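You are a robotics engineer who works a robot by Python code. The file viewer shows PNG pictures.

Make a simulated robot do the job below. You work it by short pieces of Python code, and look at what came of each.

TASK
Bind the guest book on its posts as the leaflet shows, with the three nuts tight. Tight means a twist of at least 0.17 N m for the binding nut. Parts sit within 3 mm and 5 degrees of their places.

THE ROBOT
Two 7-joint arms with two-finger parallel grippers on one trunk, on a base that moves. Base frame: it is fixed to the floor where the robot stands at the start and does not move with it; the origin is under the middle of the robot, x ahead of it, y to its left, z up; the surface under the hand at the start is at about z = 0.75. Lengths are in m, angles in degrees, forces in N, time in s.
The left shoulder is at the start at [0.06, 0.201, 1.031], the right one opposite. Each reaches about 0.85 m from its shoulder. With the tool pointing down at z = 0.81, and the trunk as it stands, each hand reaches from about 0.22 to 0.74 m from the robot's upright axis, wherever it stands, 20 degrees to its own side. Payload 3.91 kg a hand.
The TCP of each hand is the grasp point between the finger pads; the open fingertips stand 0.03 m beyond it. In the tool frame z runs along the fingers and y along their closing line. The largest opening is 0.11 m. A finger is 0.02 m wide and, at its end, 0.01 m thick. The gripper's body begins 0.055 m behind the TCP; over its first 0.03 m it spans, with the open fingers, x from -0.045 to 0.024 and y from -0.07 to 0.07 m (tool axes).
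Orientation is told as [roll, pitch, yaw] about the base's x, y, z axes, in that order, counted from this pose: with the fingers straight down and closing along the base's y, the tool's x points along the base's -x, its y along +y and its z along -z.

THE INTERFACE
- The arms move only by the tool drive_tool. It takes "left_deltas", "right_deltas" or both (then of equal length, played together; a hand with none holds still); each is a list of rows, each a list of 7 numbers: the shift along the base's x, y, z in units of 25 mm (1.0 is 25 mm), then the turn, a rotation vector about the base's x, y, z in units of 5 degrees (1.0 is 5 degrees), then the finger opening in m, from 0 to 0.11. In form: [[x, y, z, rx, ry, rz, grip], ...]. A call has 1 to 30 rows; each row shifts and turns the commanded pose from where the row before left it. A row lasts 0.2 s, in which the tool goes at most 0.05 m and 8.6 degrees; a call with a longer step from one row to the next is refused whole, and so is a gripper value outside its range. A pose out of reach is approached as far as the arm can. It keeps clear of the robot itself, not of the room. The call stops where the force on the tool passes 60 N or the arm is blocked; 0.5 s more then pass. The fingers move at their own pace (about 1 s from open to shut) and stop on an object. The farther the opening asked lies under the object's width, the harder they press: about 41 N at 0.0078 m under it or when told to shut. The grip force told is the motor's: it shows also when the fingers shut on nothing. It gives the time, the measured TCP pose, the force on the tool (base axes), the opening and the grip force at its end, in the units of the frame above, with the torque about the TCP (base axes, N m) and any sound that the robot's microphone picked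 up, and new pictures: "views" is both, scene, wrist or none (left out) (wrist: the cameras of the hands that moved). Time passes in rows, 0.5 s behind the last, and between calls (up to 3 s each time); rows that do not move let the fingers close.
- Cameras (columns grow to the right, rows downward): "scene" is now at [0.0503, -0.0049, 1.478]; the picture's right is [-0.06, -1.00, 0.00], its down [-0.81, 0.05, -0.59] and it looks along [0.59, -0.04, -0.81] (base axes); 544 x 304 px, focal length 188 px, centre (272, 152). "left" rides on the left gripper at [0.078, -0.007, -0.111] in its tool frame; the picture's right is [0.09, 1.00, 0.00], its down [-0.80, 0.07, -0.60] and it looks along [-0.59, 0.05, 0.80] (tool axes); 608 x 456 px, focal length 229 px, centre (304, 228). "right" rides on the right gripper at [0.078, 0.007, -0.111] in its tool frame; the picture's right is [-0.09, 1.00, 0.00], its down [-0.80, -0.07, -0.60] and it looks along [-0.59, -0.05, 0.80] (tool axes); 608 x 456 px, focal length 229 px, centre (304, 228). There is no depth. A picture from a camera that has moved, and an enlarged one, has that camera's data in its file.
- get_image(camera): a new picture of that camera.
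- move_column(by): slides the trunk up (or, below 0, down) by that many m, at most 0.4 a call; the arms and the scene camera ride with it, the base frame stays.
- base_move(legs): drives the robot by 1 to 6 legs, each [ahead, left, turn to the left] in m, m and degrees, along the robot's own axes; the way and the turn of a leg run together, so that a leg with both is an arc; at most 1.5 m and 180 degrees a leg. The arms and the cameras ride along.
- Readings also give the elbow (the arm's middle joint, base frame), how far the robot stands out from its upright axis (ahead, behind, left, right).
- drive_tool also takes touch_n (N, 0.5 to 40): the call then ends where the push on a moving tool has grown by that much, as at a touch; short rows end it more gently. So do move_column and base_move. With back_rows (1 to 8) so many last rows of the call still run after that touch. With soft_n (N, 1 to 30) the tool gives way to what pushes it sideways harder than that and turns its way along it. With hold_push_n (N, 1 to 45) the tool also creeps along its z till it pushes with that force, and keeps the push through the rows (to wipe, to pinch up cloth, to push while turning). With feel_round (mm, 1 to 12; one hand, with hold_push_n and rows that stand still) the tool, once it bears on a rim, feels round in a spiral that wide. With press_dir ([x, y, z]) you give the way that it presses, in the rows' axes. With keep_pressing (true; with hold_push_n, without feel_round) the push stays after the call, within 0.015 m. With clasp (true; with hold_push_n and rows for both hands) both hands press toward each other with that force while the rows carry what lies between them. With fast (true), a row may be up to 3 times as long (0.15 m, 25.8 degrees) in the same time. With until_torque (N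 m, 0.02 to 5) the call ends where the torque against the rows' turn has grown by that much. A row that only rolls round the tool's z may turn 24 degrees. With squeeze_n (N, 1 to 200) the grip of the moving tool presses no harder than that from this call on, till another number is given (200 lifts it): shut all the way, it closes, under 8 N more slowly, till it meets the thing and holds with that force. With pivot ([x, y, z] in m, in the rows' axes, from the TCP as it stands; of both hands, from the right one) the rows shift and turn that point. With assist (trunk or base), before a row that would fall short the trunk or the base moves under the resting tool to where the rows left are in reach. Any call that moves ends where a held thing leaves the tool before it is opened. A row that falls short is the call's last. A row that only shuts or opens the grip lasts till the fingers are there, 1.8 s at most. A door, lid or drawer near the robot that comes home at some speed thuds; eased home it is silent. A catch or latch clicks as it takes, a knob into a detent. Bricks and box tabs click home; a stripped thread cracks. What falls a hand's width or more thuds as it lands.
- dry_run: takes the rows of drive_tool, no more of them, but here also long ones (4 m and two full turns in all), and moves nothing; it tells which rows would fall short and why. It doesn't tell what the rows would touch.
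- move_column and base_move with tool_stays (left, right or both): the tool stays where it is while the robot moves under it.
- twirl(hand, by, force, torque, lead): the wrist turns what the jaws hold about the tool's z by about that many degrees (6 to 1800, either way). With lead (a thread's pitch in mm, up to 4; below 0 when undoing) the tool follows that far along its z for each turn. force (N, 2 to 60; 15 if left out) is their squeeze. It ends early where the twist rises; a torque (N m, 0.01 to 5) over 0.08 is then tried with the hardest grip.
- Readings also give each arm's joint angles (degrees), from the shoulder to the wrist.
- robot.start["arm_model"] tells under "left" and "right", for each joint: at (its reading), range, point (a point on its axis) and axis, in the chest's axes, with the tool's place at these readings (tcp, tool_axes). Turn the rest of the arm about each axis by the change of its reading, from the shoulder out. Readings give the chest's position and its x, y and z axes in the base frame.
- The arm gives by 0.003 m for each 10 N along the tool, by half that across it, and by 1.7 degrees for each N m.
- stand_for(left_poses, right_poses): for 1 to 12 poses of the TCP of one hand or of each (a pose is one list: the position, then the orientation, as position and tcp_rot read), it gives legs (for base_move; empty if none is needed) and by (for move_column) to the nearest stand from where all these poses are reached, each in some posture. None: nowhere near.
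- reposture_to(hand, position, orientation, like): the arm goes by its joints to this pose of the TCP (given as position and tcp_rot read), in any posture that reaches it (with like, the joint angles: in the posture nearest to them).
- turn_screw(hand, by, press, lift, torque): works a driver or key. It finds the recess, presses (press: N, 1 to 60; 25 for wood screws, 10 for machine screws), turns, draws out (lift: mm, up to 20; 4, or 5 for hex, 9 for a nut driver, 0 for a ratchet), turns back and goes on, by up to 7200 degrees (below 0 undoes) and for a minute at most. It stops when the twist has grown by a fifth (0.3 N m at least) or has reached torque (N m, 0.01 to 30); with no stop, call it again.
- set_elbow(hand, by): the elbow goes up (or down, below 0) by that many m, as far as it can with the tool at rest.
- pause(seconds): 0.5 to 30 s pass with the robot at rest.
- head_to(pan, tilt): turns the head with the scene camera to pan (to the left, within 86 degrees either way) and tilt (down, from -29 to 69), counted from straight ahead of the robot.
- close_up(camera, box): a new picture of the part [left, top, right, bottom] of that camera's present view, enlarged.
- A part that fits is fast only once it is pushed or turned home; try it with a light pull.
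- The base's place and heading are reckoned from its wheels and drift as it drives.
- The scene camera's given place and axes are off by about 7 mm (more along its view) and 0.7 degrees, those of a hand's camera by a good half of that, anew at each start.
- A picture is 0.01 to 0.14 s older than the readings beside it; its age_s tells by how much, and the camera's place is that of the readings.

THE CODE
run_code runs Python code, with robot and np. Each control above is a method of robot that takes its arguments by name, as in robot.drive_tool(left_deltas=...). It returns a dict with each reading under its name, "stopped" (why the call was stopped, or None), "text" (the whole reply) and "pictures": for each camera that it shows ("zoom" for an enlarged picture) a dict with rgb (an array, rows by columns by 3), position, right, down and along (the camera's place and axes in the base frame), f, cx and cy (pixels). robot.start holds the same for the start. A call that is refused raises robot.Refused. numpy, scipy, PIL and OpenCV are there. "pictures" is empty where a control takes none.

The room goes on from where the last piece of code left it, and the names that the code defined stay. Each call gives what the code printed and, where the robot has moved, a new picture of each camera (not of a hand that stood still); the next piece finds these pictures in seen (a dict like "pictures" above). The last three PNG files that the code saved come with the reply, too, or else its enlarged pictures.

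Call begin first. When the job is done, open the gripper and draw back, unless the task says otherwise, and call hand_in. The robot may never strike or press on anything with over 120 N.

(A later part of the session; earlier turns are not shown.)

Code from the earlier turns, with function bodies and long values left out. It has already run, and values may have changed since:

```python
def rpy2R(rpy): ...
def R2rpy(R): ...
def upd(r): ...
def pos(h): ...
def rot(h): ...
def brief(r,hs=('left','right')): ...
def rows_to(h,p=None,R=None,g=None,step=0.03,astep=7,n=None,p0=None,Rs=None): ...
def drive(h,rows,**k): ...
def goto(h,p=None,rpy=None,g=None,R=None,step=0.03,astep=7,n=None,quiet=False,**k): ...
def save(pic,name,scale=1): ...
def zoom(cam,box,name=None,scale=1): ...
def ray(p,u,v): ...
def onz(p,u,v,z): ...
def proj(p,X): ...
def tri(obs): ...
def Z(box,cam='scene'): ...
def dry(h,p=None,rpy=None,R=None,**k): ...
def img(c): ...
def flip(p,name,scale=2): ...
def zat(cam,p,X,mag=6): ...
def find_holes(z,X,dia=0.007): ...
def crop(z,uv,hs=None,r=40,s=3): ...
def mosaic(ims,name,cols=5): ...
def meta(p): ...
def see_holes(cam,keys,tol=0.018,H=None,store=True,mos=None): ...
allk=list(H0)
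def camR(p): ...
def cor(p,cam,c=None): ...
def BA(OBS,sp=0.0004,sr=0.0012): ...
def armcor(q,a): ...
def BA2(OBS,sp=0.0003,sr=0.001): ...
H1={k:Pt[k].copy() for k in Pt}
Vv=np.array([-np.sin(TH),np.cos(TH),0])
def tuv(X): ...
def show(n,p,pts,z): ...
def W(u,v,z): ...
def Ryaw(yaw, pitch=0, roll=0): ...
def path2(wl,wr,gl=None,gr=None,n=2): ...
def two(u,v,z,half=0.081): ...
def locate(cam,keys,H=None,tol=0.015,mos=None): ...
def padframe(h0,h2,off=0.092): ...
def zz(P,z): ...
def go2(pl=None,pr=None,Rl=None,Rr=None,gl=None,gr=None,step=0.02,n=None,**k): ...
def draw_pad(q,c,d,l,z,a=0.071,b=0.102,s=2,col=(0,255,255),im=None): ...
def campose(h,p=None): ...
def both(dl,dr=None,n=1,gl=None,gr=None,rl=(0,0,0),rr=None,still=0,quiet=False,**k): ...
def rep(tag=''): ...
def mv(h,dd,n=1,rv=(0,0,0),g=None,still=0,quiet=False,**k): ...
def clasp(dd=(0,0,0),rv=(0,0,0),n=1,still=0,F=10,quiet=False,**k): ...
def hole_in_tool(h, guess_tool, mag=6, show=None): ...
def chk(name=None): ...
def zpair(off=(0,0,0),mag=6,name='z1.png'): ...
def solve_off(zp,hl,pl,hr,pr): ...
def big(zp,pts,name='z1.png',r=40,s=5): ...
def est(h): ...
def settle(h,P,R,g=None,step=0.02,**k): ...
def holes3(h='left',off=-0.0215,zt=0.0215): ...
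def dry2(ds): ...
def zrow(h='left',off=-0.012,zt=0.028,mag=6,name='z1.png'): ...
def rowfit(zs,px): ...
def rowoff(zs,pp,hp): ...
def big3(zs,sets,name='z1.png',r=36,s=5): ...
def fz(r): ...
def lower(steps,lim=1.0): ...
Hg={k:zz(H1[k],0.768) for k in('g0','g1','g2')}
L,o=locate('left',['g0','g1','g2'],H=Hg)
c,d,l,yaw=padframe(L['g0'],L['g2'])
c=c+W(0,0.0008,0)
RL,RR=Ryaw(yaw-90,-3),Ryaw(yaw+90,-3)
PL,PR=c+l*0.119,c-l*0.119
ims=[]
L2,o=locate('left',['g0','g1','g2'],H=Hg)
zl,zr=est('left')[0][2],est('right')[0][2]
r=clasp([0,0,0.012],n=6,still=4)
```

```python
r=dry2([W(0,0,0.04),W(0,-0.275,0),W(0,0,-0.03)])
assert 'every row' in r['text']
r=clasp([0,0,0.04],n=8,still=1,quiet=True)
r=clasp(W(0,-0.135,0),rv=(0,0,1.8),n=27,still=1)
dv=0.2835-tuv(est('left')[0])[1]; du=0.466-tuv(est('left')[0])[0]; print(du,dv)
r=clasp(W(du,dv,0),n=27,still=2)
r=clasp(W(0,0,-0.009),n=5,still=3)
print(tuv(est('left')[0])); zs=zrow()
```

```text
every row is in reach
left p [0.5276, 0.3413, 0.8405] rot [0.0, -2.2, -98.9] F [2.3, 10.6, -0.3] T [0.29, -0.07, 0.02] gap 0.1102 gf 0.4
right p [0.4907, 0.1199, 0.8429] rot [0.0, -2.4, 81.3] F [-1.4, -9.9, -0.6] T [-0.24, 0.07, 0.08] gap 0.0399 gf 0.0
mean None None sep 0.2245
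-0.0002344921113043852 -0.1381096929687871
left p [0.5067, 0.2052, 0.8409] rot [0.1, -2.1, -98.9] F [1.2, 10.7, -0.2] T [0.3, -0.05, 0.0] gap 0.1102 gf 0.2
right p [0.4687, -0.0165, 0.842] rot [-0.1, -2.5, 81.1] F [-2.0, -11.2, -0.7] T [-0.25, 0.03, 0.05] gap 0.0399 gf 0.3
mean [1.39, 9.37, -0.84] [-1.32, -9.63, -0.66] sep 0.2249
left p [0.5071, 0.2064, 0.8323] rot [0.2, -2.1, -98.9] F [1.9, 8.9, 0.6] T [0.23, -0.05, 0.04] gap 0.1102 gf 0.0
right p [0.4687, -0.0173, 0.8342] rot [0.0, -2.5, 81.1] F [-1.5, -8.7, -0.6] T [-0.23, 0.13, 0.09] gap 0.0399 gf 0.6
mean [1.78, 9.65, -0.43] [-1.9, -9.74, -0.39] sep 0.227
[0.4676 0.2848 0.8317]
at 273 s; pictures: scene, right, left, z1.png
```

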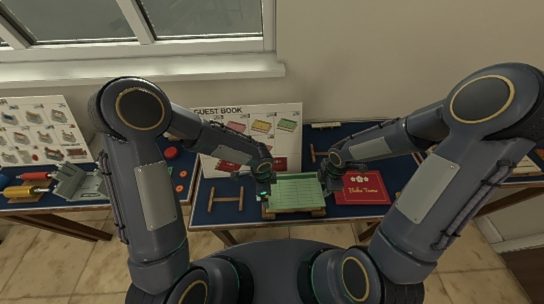

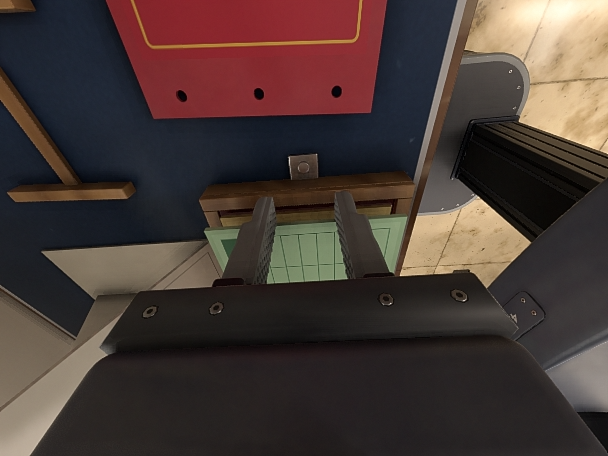

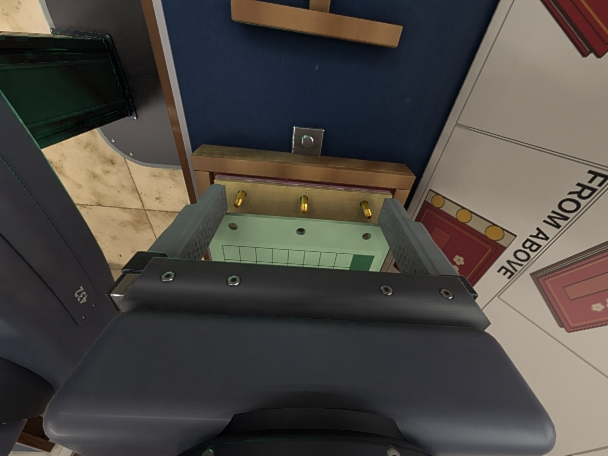

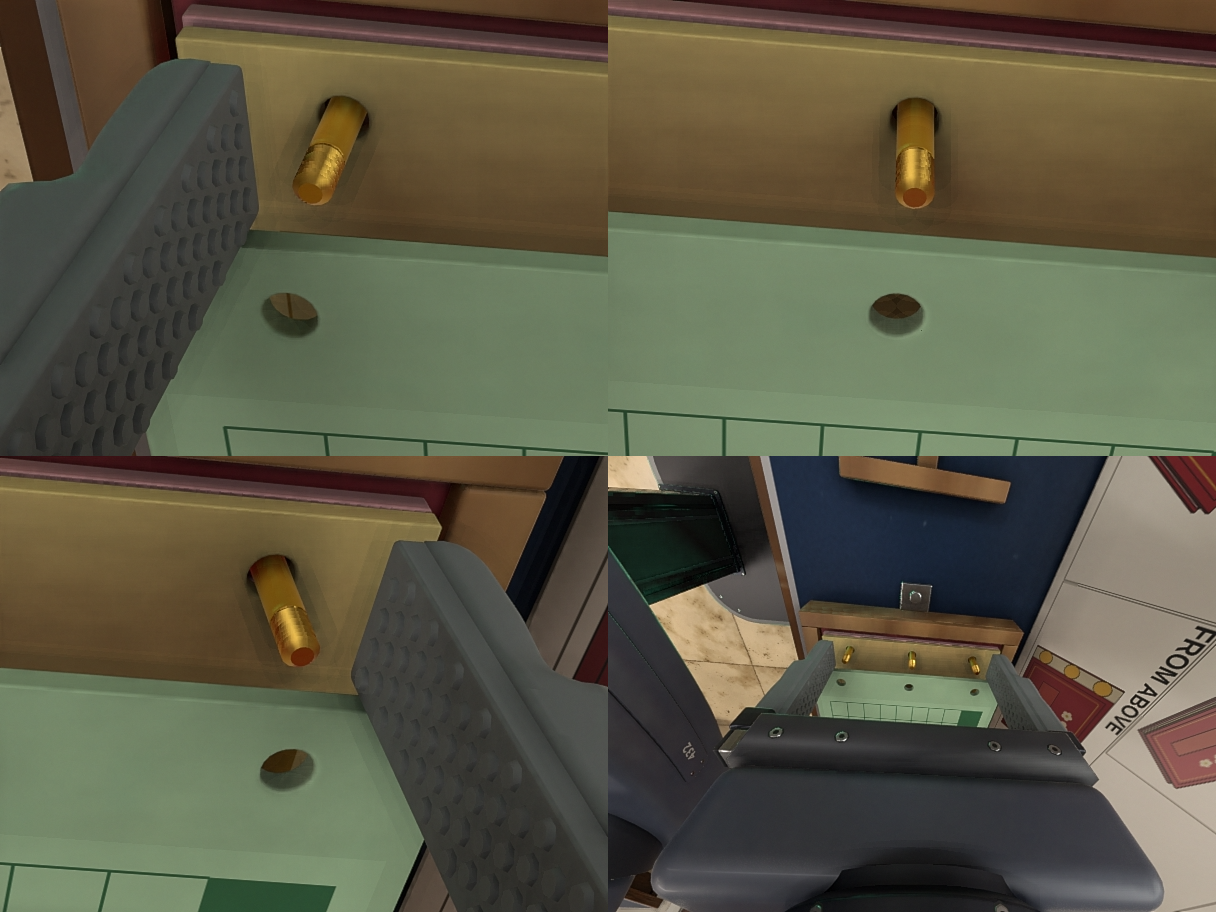

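```python
pp=[(311,195),(306.5,198),(303,201)]; hp=[(290.3,314.7),(289,314),(287.3,313.5)]
off,t,A,B=rowoff(zs,pp,hp); big3(zs,[pp,hp])
```

```text
post [0.4179 0.2741 0.8007] hole [0.4167 0.2628 0.8103] off mm [ 1.21 11.35 -9.61]
post [0.4678 0.2742 0.8007] hole [0.4667 0.2631 0.8103] off mm [ 1.08 11.04 -9.61]
post [0.5179 0.2741 0.8007] hole [0.5167 0.2633 0.8103] off mm [ 1.21 10.78 -9.61]
turn -0.33
at 273 s; pictures: z1.png
```

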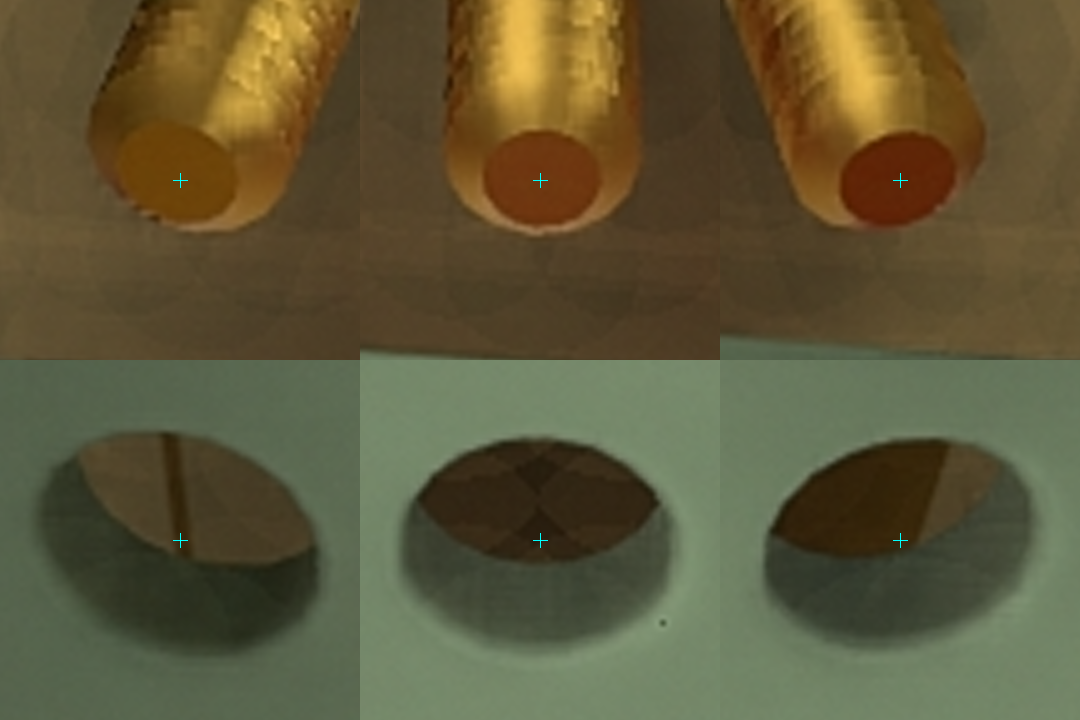

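```python
r=clasp(W(0.0007,0.0111,0),rv=(0,0,-0.35),n=7,still=3)
lower([0.005,0.002,0.002,0.002]); zs=zrow()
```

```text
left p [0.5094, 0.2172, 0.8316] rot [-0.3, -2.2, -98.9] F [1.9, 9.5, -1.4] T [0.25, -0.01, 0.08] gap 0.1102 gf 0.2
right p [0.4714, -0.0058, 0.8342] rot [0.2, -2.4, 80.9] F [-3.1, -9.7, -1.5] T [-0.29, 0.02, 0.08] gap 0.0399 gf 0.6
mean [2.55, 9.78, -0.2] [-2.0, -9.42, -0.58] sep 0.2262
5.0 z 0.8265 0.8298 [2.08, 9.96, -0.34] [-2.36, -9.49, -0.5] None
7.0 z 0.8245 0.8269 [1.68, 9.3, -0.21] [-2.1, -9.65, -0.4] None
9.0 z 0.8234 0.8252 [1.94, 9.24, -0.69] [-2.5, -9.19, -0.37] None
11.0 z 0.8212 0.823 [2.08, 9.97, -0.58] [-2.0, -9.72, -0.21] None
at 281 s; pictures: scene, right, left, z1.png
```

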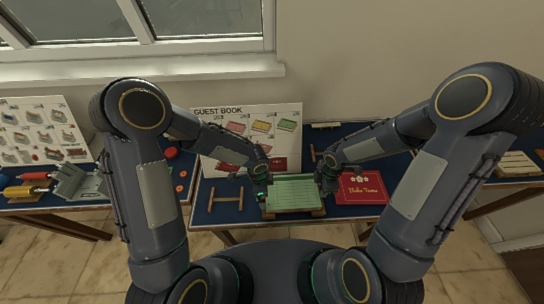

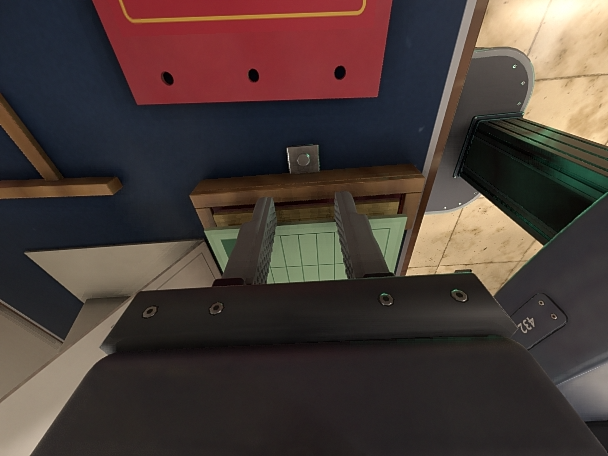

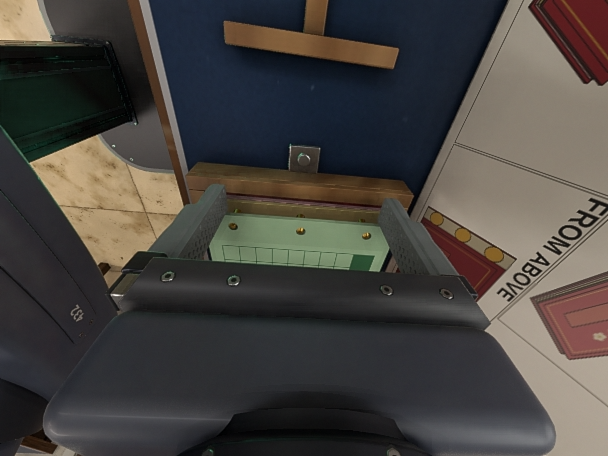

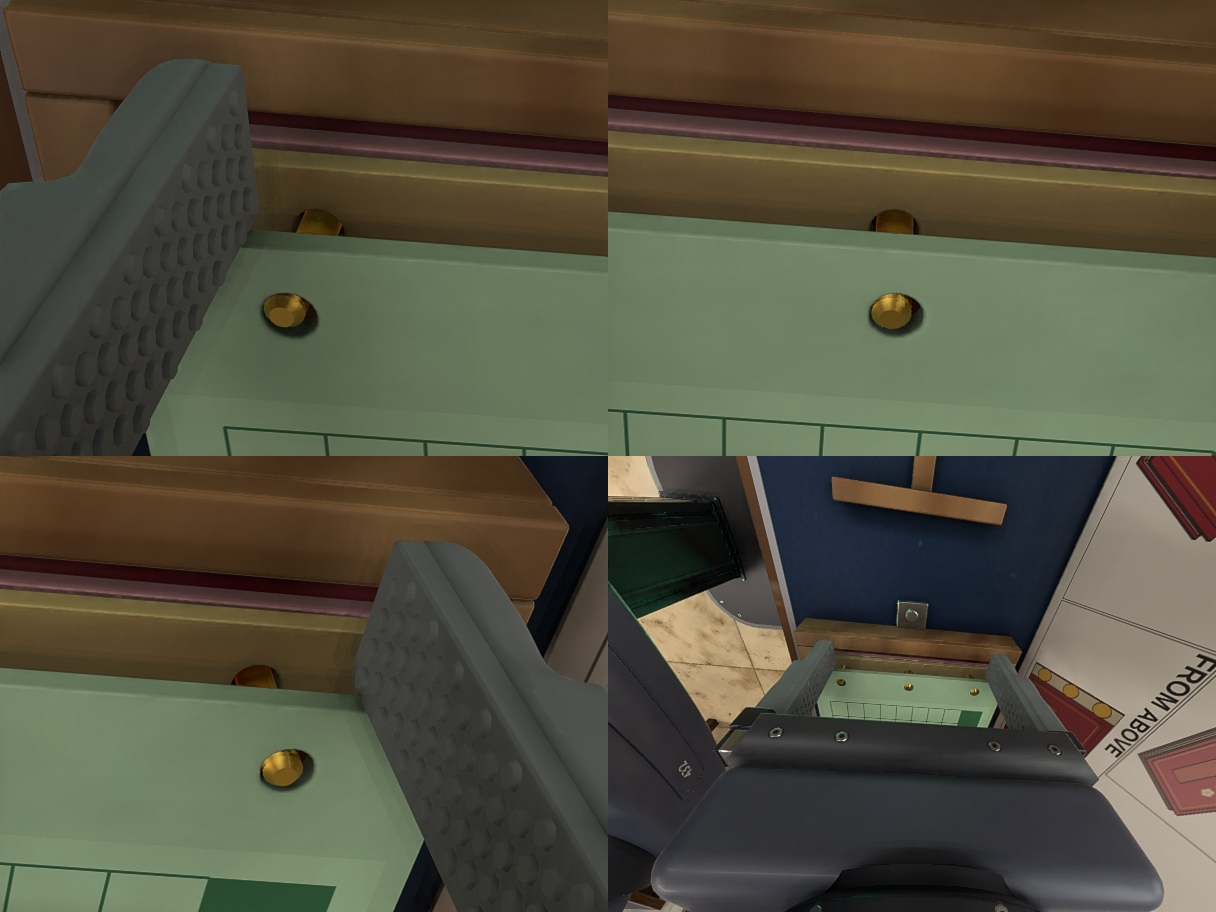

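```python
r=clasp(W(-0.0006,0.0002,-0.003),n=3,quiet=True)
lower([0.005,0.0012,0.0012,0.0012,0.0012,0.0012,0.0012],lim=0.3)
r=clasp(W(0,0,0.001),n=2,still=2)
r=both(Vv*0.009,-Vv*0.009,n=12,still=2)
r=both([0,0,0.045],n=8,still=2)
zs=zrow(off=-0.03,zt=0.07)
```

```text
5.0 z 0.8126 0.8163 [1.72, 9.99, -0.36] [-1.76, -10.05, -0.3] None
6.2 z 0.8127 0.8154 [1.85, 9.71, -0.77] [-1.37, -9.95, -0.44] None
7.4 z 0.81 0.812 [1.85, 10.38, 0.18] [-1.95, -9.75, -0.14] None
8.6 z 0.8098 0.811 [2.63, 9.66, 0.04] [-2.14, -9.72, -0.57] None
9.8 z 0.807 0.8106 [2.03, 9.65, -0.56] [-2.32, -10.06, -0.26] None
11.0 z 0.8065 0.8104 [1.58, 8.64, 0.54] [-2.49, -10.05, 2.1] None
left p [0.5095, 0.2168, 0.8082] rot [-0.2, -2.2, -99.1] F [2.0, 8.8, -0.2] T [0.23, -0.08, 0.04] gap 0.1102 gf 0.4
right p [0.4713, -0.005, 0.8104] rot [0.2, -2.4, 80.8] F [-3.0, -9.5, 1.1] T [-0.25, 0.03, 0.01] gap 0.0399 gf 0.0
mean [2.31, 9.39, -0.55] [-1.97, -9.5, 1.28] sep 0.2251
left p [0.5117, 0.2226, 0.8075] rot [-0.1, -3.1, -99.3] F [0.3, 0.5, -0.1] T [-0.01, -0.03, -0.02] gap 0.1101 gf 0.0
right p [0.4709, -0.0087, 0.81] rot [0.2, -3.0, 80.9] F [1.0, 0.3, -0.8] T [0.0, 0.03, 0.03] gap 0.0399 gf 0.1
left p [0.5096, 0.2216, 0.8524] rot [-0.1, -3.1, -99.3] F [0.5, -0.2, -0.4] T [-0.01, -0.01, -0.01] gap 0.1101 gf 0.0
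right p [0.4699, -0.0095, 0.8559] rot [0.2, -3.0, 81.0] F [0.9, -1.3, -0.2] T [0.01, -0.02, 0.03] gap 0.0399 gf 0.0
at 297 s; pictures: scene, right, left, z1.png
```

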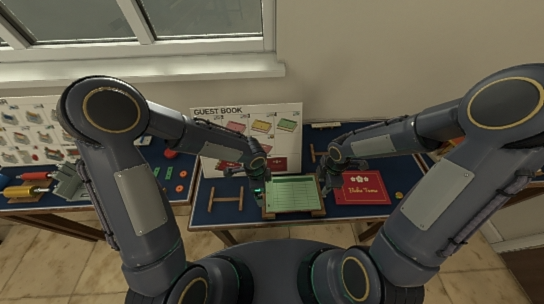

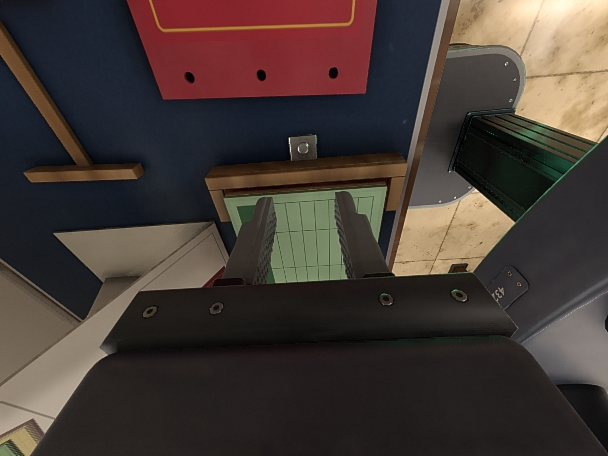

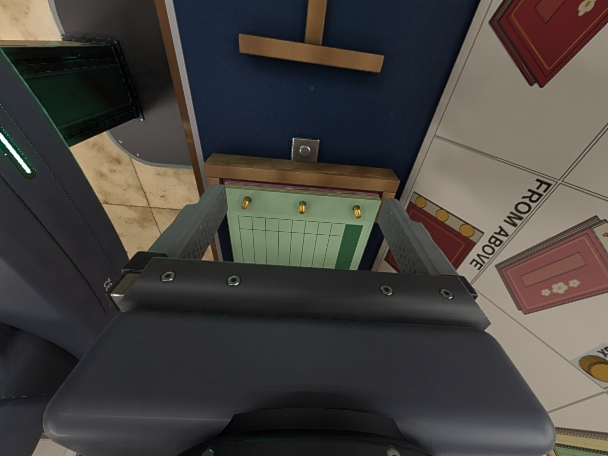

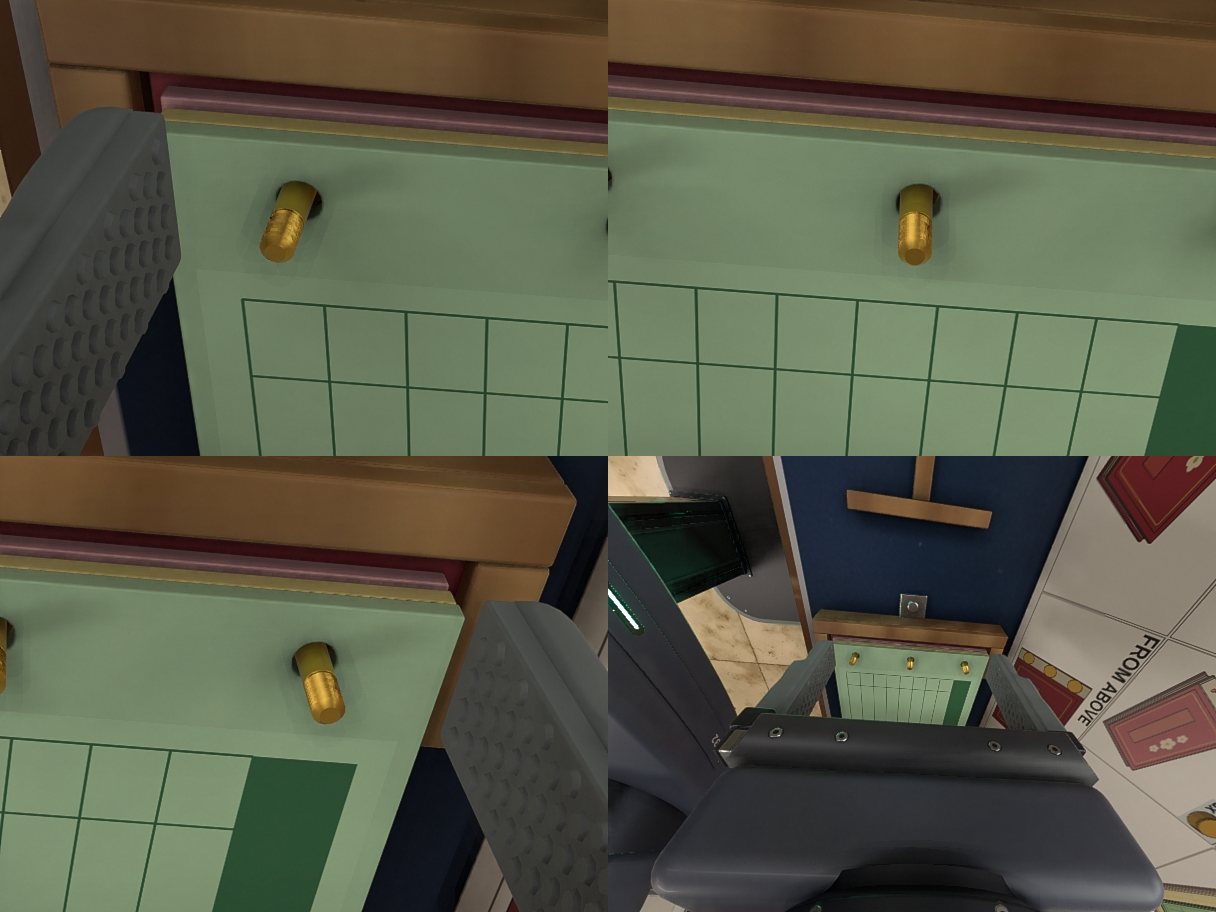

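```python
r=both(W(0.02,-0.06,0.03),n=6,still=1)
r=upd(robot.base_move(legs=[[0,-0.22,0]])); print(r['robot x, y, heading'],r['stopped']); brief(r)
Hc={k:zz(H1[k],0.767) for k in('c0','c1','c2')}
L,o=locate('left',list(Hc),H=Hc); print({k:tuv(L[k]) for k in L},np.linalg.norm(L['c0']-L['c2']))
c,d,l,yaw=padframe(L['c0'],L['c2']); print(tuv(c),yaw)
RL,RR=Ryaw(yaw-90,-3),Ryaw(yaw+90,-3)
PL,PR=c+l*0.122,c-l*0.121
settle('left',zz(PL,0.82),RL); r=settle('right',zz(PR,0.82),RR,step=0.015); print(r['left_joint angles'],r['right_joint angles'])
ims=[]
for h in('left','right'):
    q=cor(img(h),h); ims.append(draw_pad(q,c,d,l,0.767,a=0.074,b=0.105)[200:600])
L2,o=locate('left',list(Hc),H=Hc); print({k:np.round(tuv(L2[k]-L[k])[:2]*1000,1) for k in L2})
mosaic(ims,'z1.png',1)
print(tuv(est('left')[0]-PL),tuv(est('right')[0]-PR))
```

```text
left p [0.519, 0.16, 0.8838] rot [-0.1, -3.0, -99.3] F [-0.7, 0.5, -0.1] T [0.01, 0.0, 0.02] gap 0.1101 gf 0.1
right p [0.4809, -0.0718, 0.8845] rot [0.1, -3.0, 81.0] F [0.4, 0.2, -0.2] T [-0.01, -0.02, -0.01] gap 0.0399 gf 0.1
[0.1158, 0.0321, -8.8] None
left p [0.4854, -0.0566, 0.884] rot [-0.1, -3.0, -99.3] F [0.0, -1.5, -0.5] T [0.02, -0.03, 0.01] gap 0.1101 gf 0.1
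right p [0.4459, -0.2878, 0.8837] rot [0.2, -3.0, 80.9] F [0.2, -0.2, -0.1] T [0.01, 0.01, 0.02] gap 0.0399 gf 0.0
{'c0': array([ 0.4398, -0.0001,  0.767 ]), 'c1': array([ 0.4899, -0.0029,  0.767 ]), 'c2': array([ 0.54  , -0.0058,  0.767 ])} 0.10036574802637774
[ 0.4846 -0.0948  0.767 ] -12.494771077193173
left p [0.4901, -0.052, 0.8196] rot [0.0, -3.0, -102.5] F [0.6, -0.8, -1.1] T [0.01, 0.02, 0.02] gap 0.1101 gf 0.0
right p [0.4361, -0.2903, 0.8199] rot [-0.2, -3.2, 77.7] F [0.4, -0.2, 0.6] T [0.02, -0.02, 0.02] gap 0.0399 gf 0.0
[-19.9, 52.4, 14.6, 107.1, -44.3, 39.5, -24.8] [11.9, 29.4, -1.7, 122.3, -34.3, 28.3, -69.5]
{'c0': array([-0.4,  0.1]), 'c1': array([-0.6,  0.1]), 'c2': array([-0.8,  0.1])}
[0.0008 0.0001 0.0526] [-0.0002 -0.0011  0.0533]
at 303 s; pictures: scene, right, left, z1.png
```

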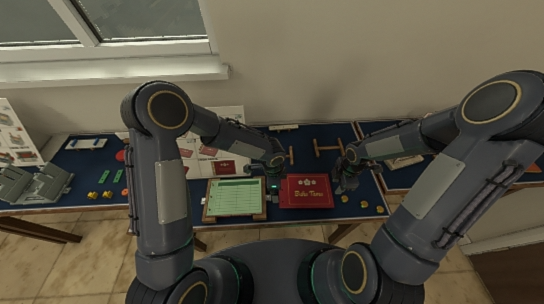

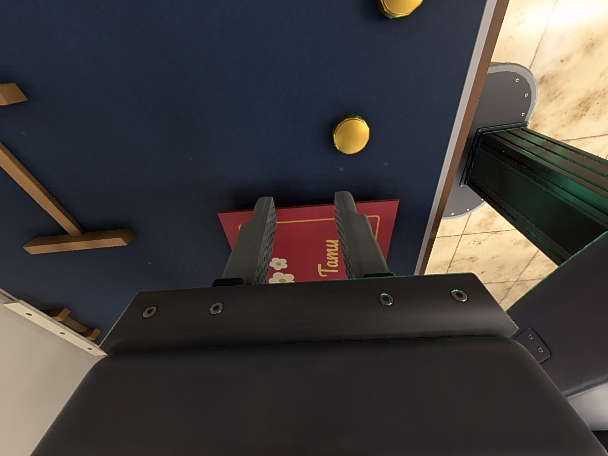

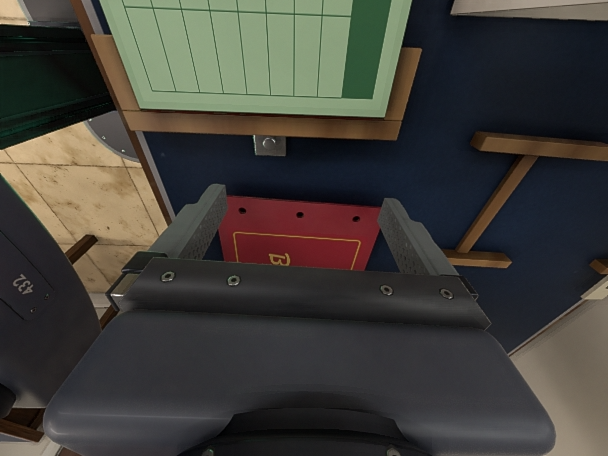

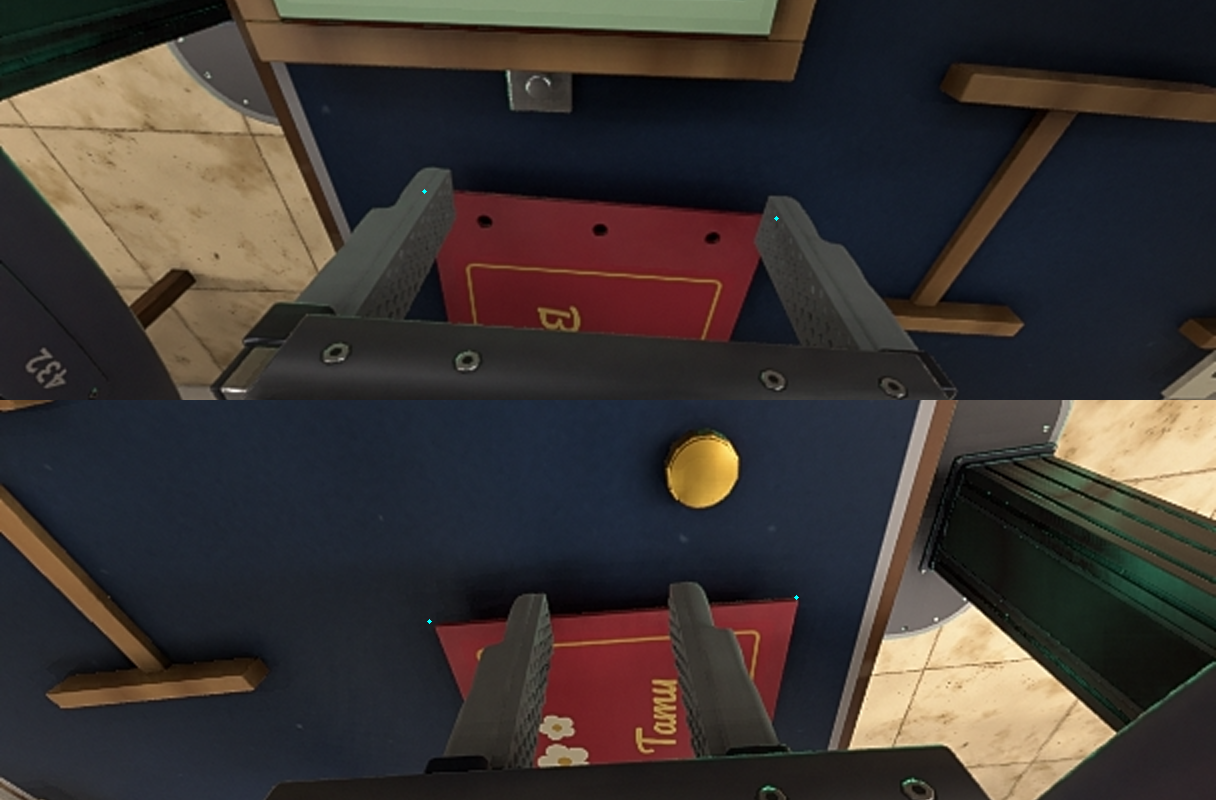

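```python
zl,zr=est('left')[0][2],est('right')[0][2]; print(zl,zr)
r=both(W(-0.001,0,0.789-zl),W(-0.001,0.002,0.7895-zr),n=10,still=1,touch_n=3)
assert not r['stopped']
print(est('left')[0][2],est('right')[0][2])
r=clasp(n=1,still=12)
h0=holes3(off=-0.0245)
r=clasp([0,0,0.012],n=6,still=4); h1=holes3(off=-0.0245)
save(img('scene'),'z1.png',1)
```

```text
0.8195787577450437 0.8202640862701571
left p [0.4895, -0.051, 0.7894] rot [0.0, -3.0, -102.5] F [0.9, 0.2, -0.7] T [0.01, -0.04, 0.03] gap 0.1101 gf 0.0
right p [0.436, -0.2878, 0.7898] rot [-0.1, -3.2, 77.7] F [-0.2, 0.7, 0.7] T [-0.03, 0.03, 0.01] gap 0.0399 gf 0.1
0.7887379981102058 0.7898050732392665
left p [0.4883, -0.0561, 0.7897] rot [0.1, -2.2, -102.3] F [2.1, 9.8, 0.7] T [0.2, -0.07, 0.09] gap 0.1102 gf 0.2
right p [0.436, -0.2821, 0.7882] rot [0.0, -2.7, 77.8] F [-2.3, -9.4, -0.2] T [-0.21, 0.03, 0.04] gap 0.0399 gf 0.0
mean [2.38, 8.32, 0.89] [-2.37, -8.13, -0.05] sep 0.232
holes [array([-70.8136,   1.2165]), array([-3.8627,  5.8804]), array([60.9683, 10.5351])]
left p [0.4882, -0.0578, 0.8002] rot [0.0, -2.2, -102.3] F [2.5, 9.3, -0.4] T [0.23, -0.1, 0.02] gap 0.1102 gf 0.3
right p [0.4358, -0.2829, 0.8009] rot [0.1, -2.7, 77.7] F [-2.4, -9.8, 0.0] T [-0.21, 0.08, 0.04] gap 0.0399 gf 0.1
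mean [2.31, 9.28, -0.17] [-2.44, -9.7, -0.53] sep 0.2311
holes [array([-70.8012,   1.1724]), array([-3.8819,  5.8398]), array([60.9461, 10.5091])]
at 311 s; pictures: scene, right, left, z1.png
```

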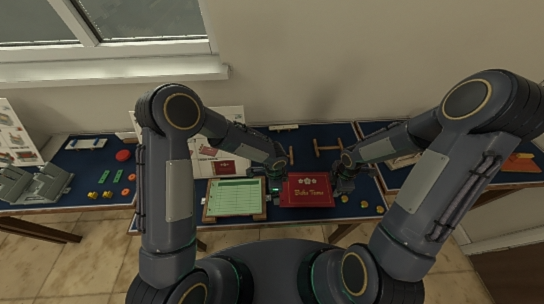

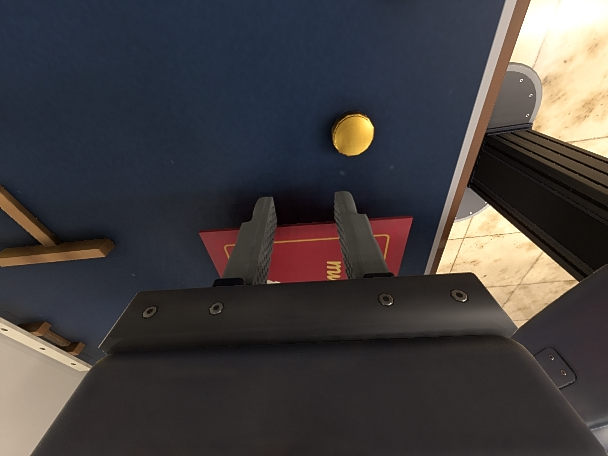

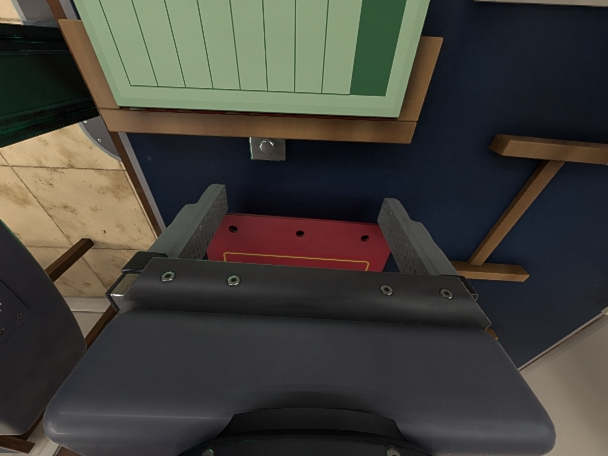

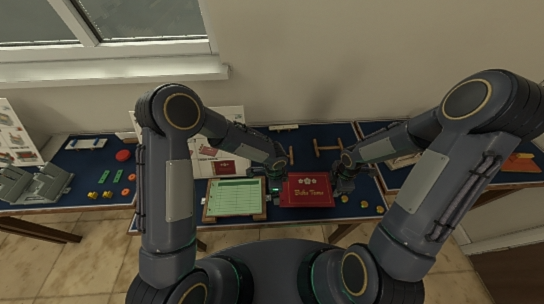

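```python
r=dry2([W(0,0,0.04),W(-0.02,0.28,0),W(0,0,-0.03)])
assert 'every row' in r['text']
r=clasp([0,0,0.04],n=8,still=1,quiet=True)
r=clasp(W(-0.018,0.13,0),rv=(0,0,3.2),n=27,still=1)
dv=0.2865-tuv(est('left')[0])[1]; du=0.466-tuv(est('left')[0])[0]; print(du,dv)
r=clasp(W(du,dv,0),n=27,still=2)
r=clasp(W(0,0,-0.008),n=5,still=3)
print(tuv(est('left')[0])); zs=zrow()
```

```text
every row is in reach
left p [0.4838, 0.0784, 0.8399] rot [-0.1, -2.6, -99.2] F [1.9, 9.2, -0.1] T [0.25, 0.02, -0.05] gap 0.1102 gf 0.2
right p [0.444, -0.1498, 0.8402] rot [0.2, -2.3, 80.6] F [-2.1, -9.0, 0.1] T [-0.24, -0.02, 0.1] gap 0.04 gf 0.3
mean None None sep 0.2316
0.0006332657506015194 0.13209265714665444
left p [0.5059, 0.2081, 0.8402] rot [0.1, -2.9, -99.2] F [2.2, 10.8, -0.2] T [0.23, -0.12, -0.05] gap 0.1102 gf 0.0
right p [0.4648, -0.0205, 0.8396] rot [0.1, -2.3, 80.6] F [-2.4, -10.0, -0.7] T [-0.2, 0.07, 0.07] gap 0.04 gf 0.5
mean [1.64, 9.84, -0.74] [-1.82, -9.88, 0.05] sep 0.2323
left p [0.5064, 0.2077, 0.8333] rot [0.1, -2.9, -99.2] F [2.2, 9.7, -0.8] T [0.18, -0.07, -0.05] gap 0.1102 gf 0.2
right p [0.4666, -0.0191, 0.8318] rot [0.1, -2.3, 80.7] F [-1.4, -9.4, -0.1] T [-0.21, 0.07, 0.12] gap 0.04 gf 0.1
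mean [1.34, 9.39, -0.87] [-1.61, -9.12, -0.23] sep 0.2303
[0.4672 0.2861 0.8331]
at 326 s; pictures: scene, right, left, z1.png
```

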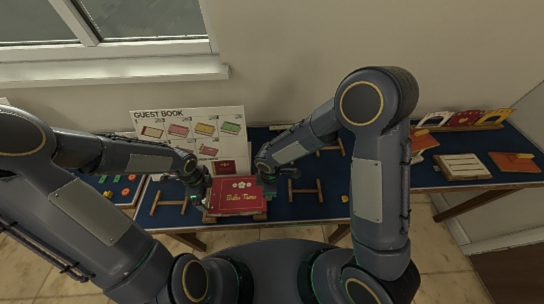

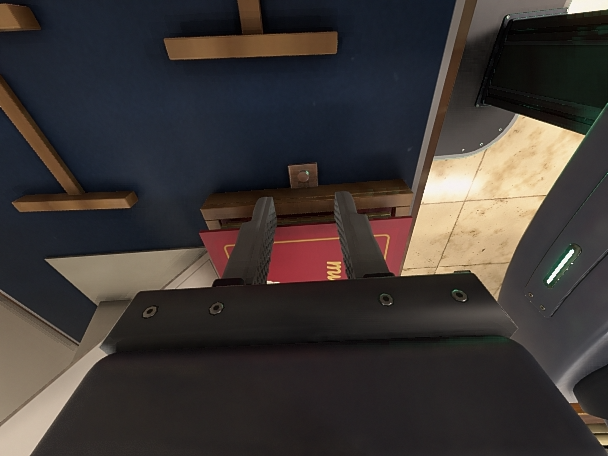

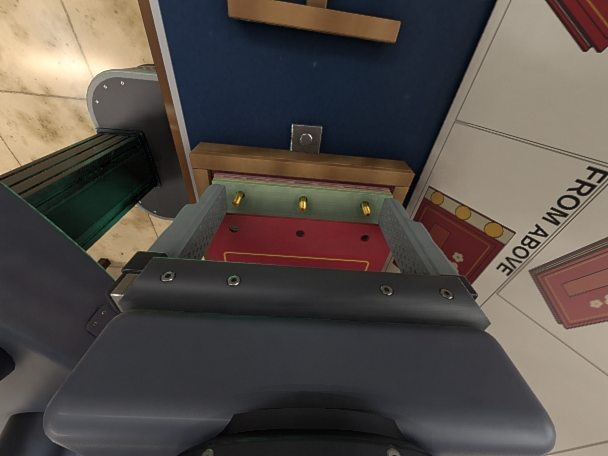

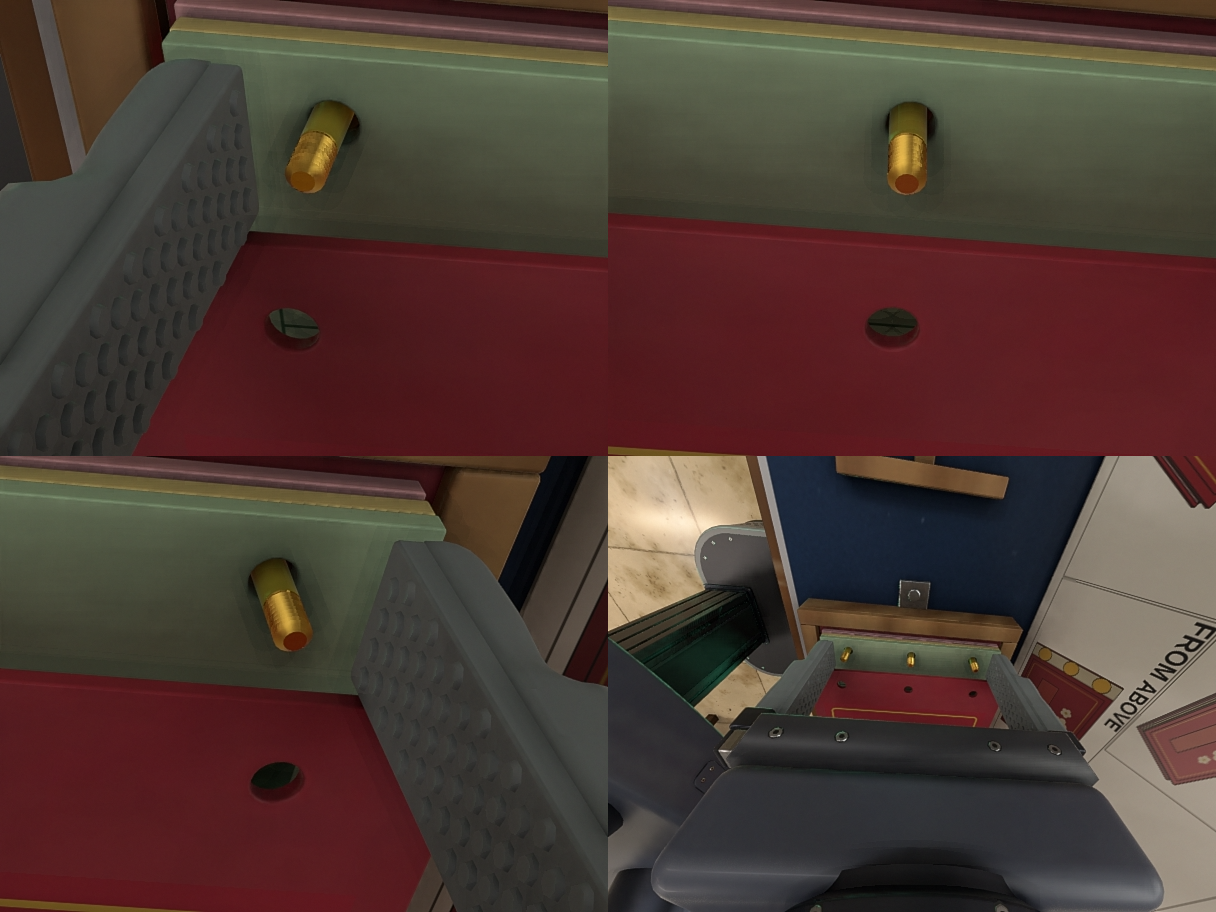

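```python
pp=[(304,181),(299,184),(294.5,186)]; hp=[(293,329),(285,328.5),(277.5,326.5)]
off,t,A,B=rowoff(zs,pp,hp); big3(zs,[pp,hp])
```

```text
post [0.4168 0.2765 0.8011] hole [0.4164 0.2612 0.8113] off mm [  0.43  15.33 -10.18]
post [0.4667 0.2762 0.8011] hole [0.4663 0.261  0.8113] off mm [  0.38  15.2  -10.18]
post [0.5168 0.2759 0.8011] hole [0.5164 0.2609 0.8113] off mm [  0.43  14.97 -10.18]
turn -0.21
at 326 s; pictures: z1.png
```

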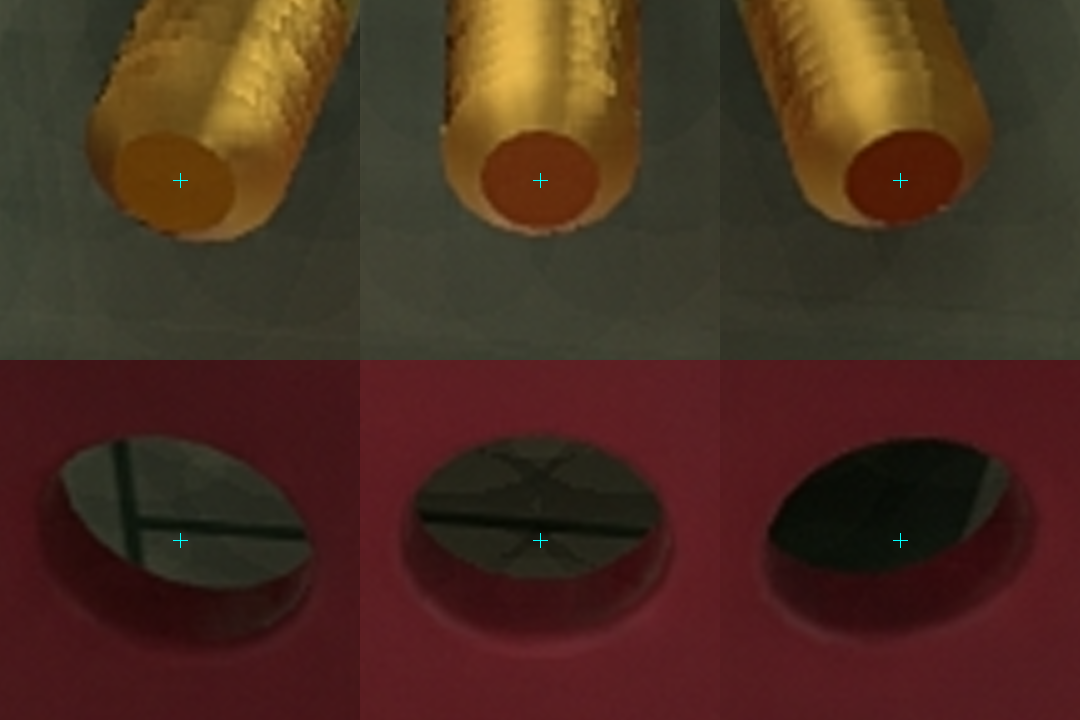

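```python
r=clasp(W(0.0001,0.0152,0),rv=(0,0,-0.2),n=8,still=3)
lower([0.006,0.002,0.002,0.002]); zs=zrow()
```

```text
left p [0.5099, 0.2227, 0.8323] rot [0.1, -2.8, -99.2] F [1.8, 10.2, 0.6] T [0.23, -0.04, -0.09] gap 0.1102 gf 0.5
right p [0.4692, -0.005, 0.8329] rot [0.1, -2.3, 80.7] F [-2.7, -9.8, 0.0] T [-0.25, 0.08, 0.09] gap 0.04 gf 0.1
mean [1.58, 9.9, 0.01] [-1.88, -10.2, -0.13] sep 0.2313
6.0 z 0.8258 0.8265 [1.83, 9.44, -0.41] [-2.01, -9.74, -0.43] None
8.0 z 0.8243 0.8245 [1.78, 9.57, -0.2] [-1.71, -9.4, -0.31] None
10.0 z 0.8228 0.8208 [2.15, 9.19, -0.26] [-2.01, -9.46, -0.25] None
12.0 z 0.8203 0.8203 [2.25, 9.33, -0.67] [-2.43, -9.72, -0.24] None
at 334 s; pictures: scene, right, left, z1.png
```

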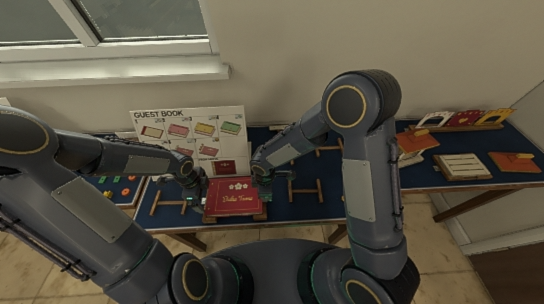

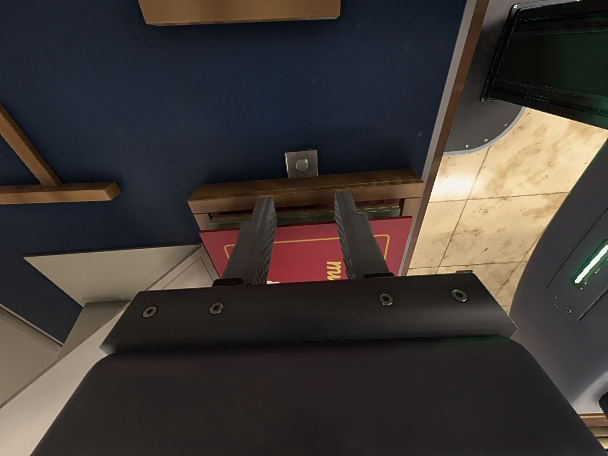

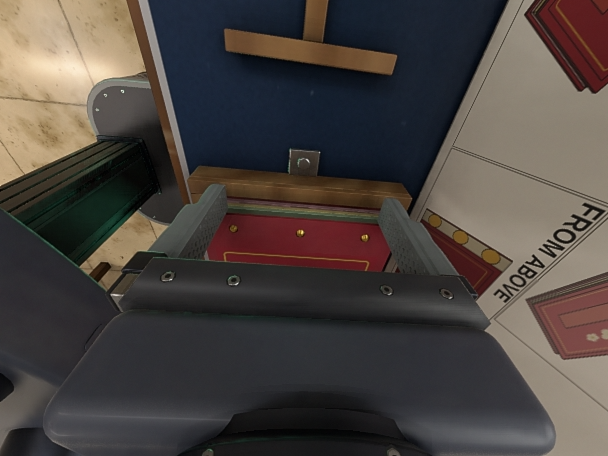

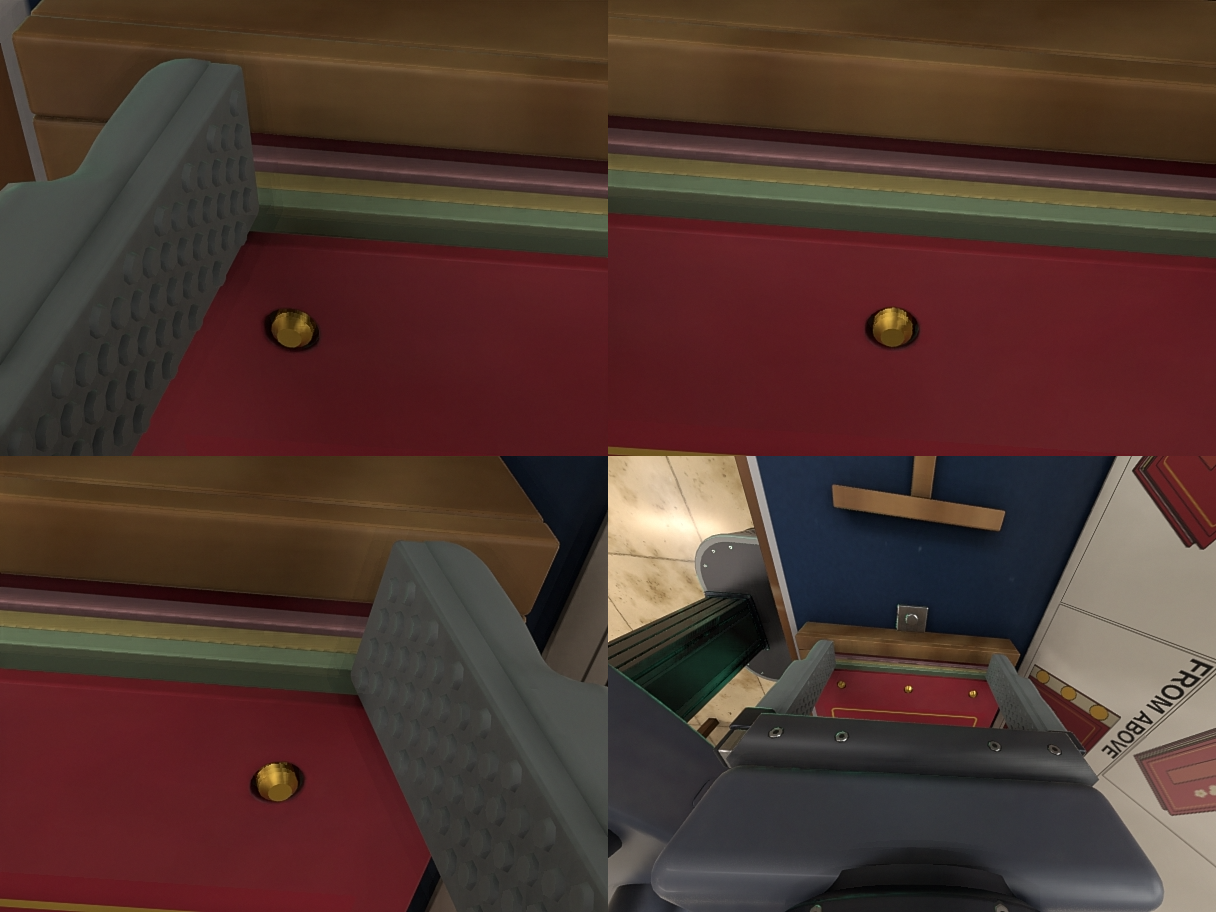

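```python
lower([0.007,0.0012,0.0012,0.0012,0.0012,0.0012,0.0012],lim=0.5)
r=both(Vv*0.009,-Vv*0.009,n=12,still=2)
r=both([0,0,0.045],n=8,still=2)
zs=zrow(off=-0.03,zt=0.07)
```

```text
7.0 z 0.8123 0.813 [1.91, 9.62, -0.22] [-1.63, -9.56, -0.53] None
8.2 z 0.8131 0.811 [1.91, 9.58, -0.74] [-1.88, -10.16, -0.35] None
9.4 z 0.8114 0.8108 [1.56, 9.56, -0.87] [-1.87, -9.78, -0.42] None
10.6 z 0.8112 0.8088 [1.94, 10.33, 0.78] [-1.75, -10.0, -0.12] None
left p [0.5095, 0.2259, 0.8111] rot [0.0, -3.2, -99.3] F [-1.2, 0.2, -0.3] T [0.0, 0.01, 0.0] gap 0.1101 gf 0.1
right p [0.4692, -0.0118, 0.8103] rot [-0.1, -3.2, 80.8] F [-0.1, -0.6, 0.2] T [0.03, -0.04, 0.01] gap 0.04 gf 0.1
left p [0.51, 0.2264, 0.8561] rot [0.0, -3.2, -99.3] F [0.4, -0.4, 0.0] T [0.0, 0.01, -0.02] gap 0.1101 gf 0.1
right p [0.4681, -0.0116, 0.8537] rot [-0.1, -3.2, 80.8] F [-0.9, 0.2, 0.0] T [0.04, 0.0, -0.05] gap 0.04 gf 0.0
at 346 s; pictures: scene, right, left, z1.png
```

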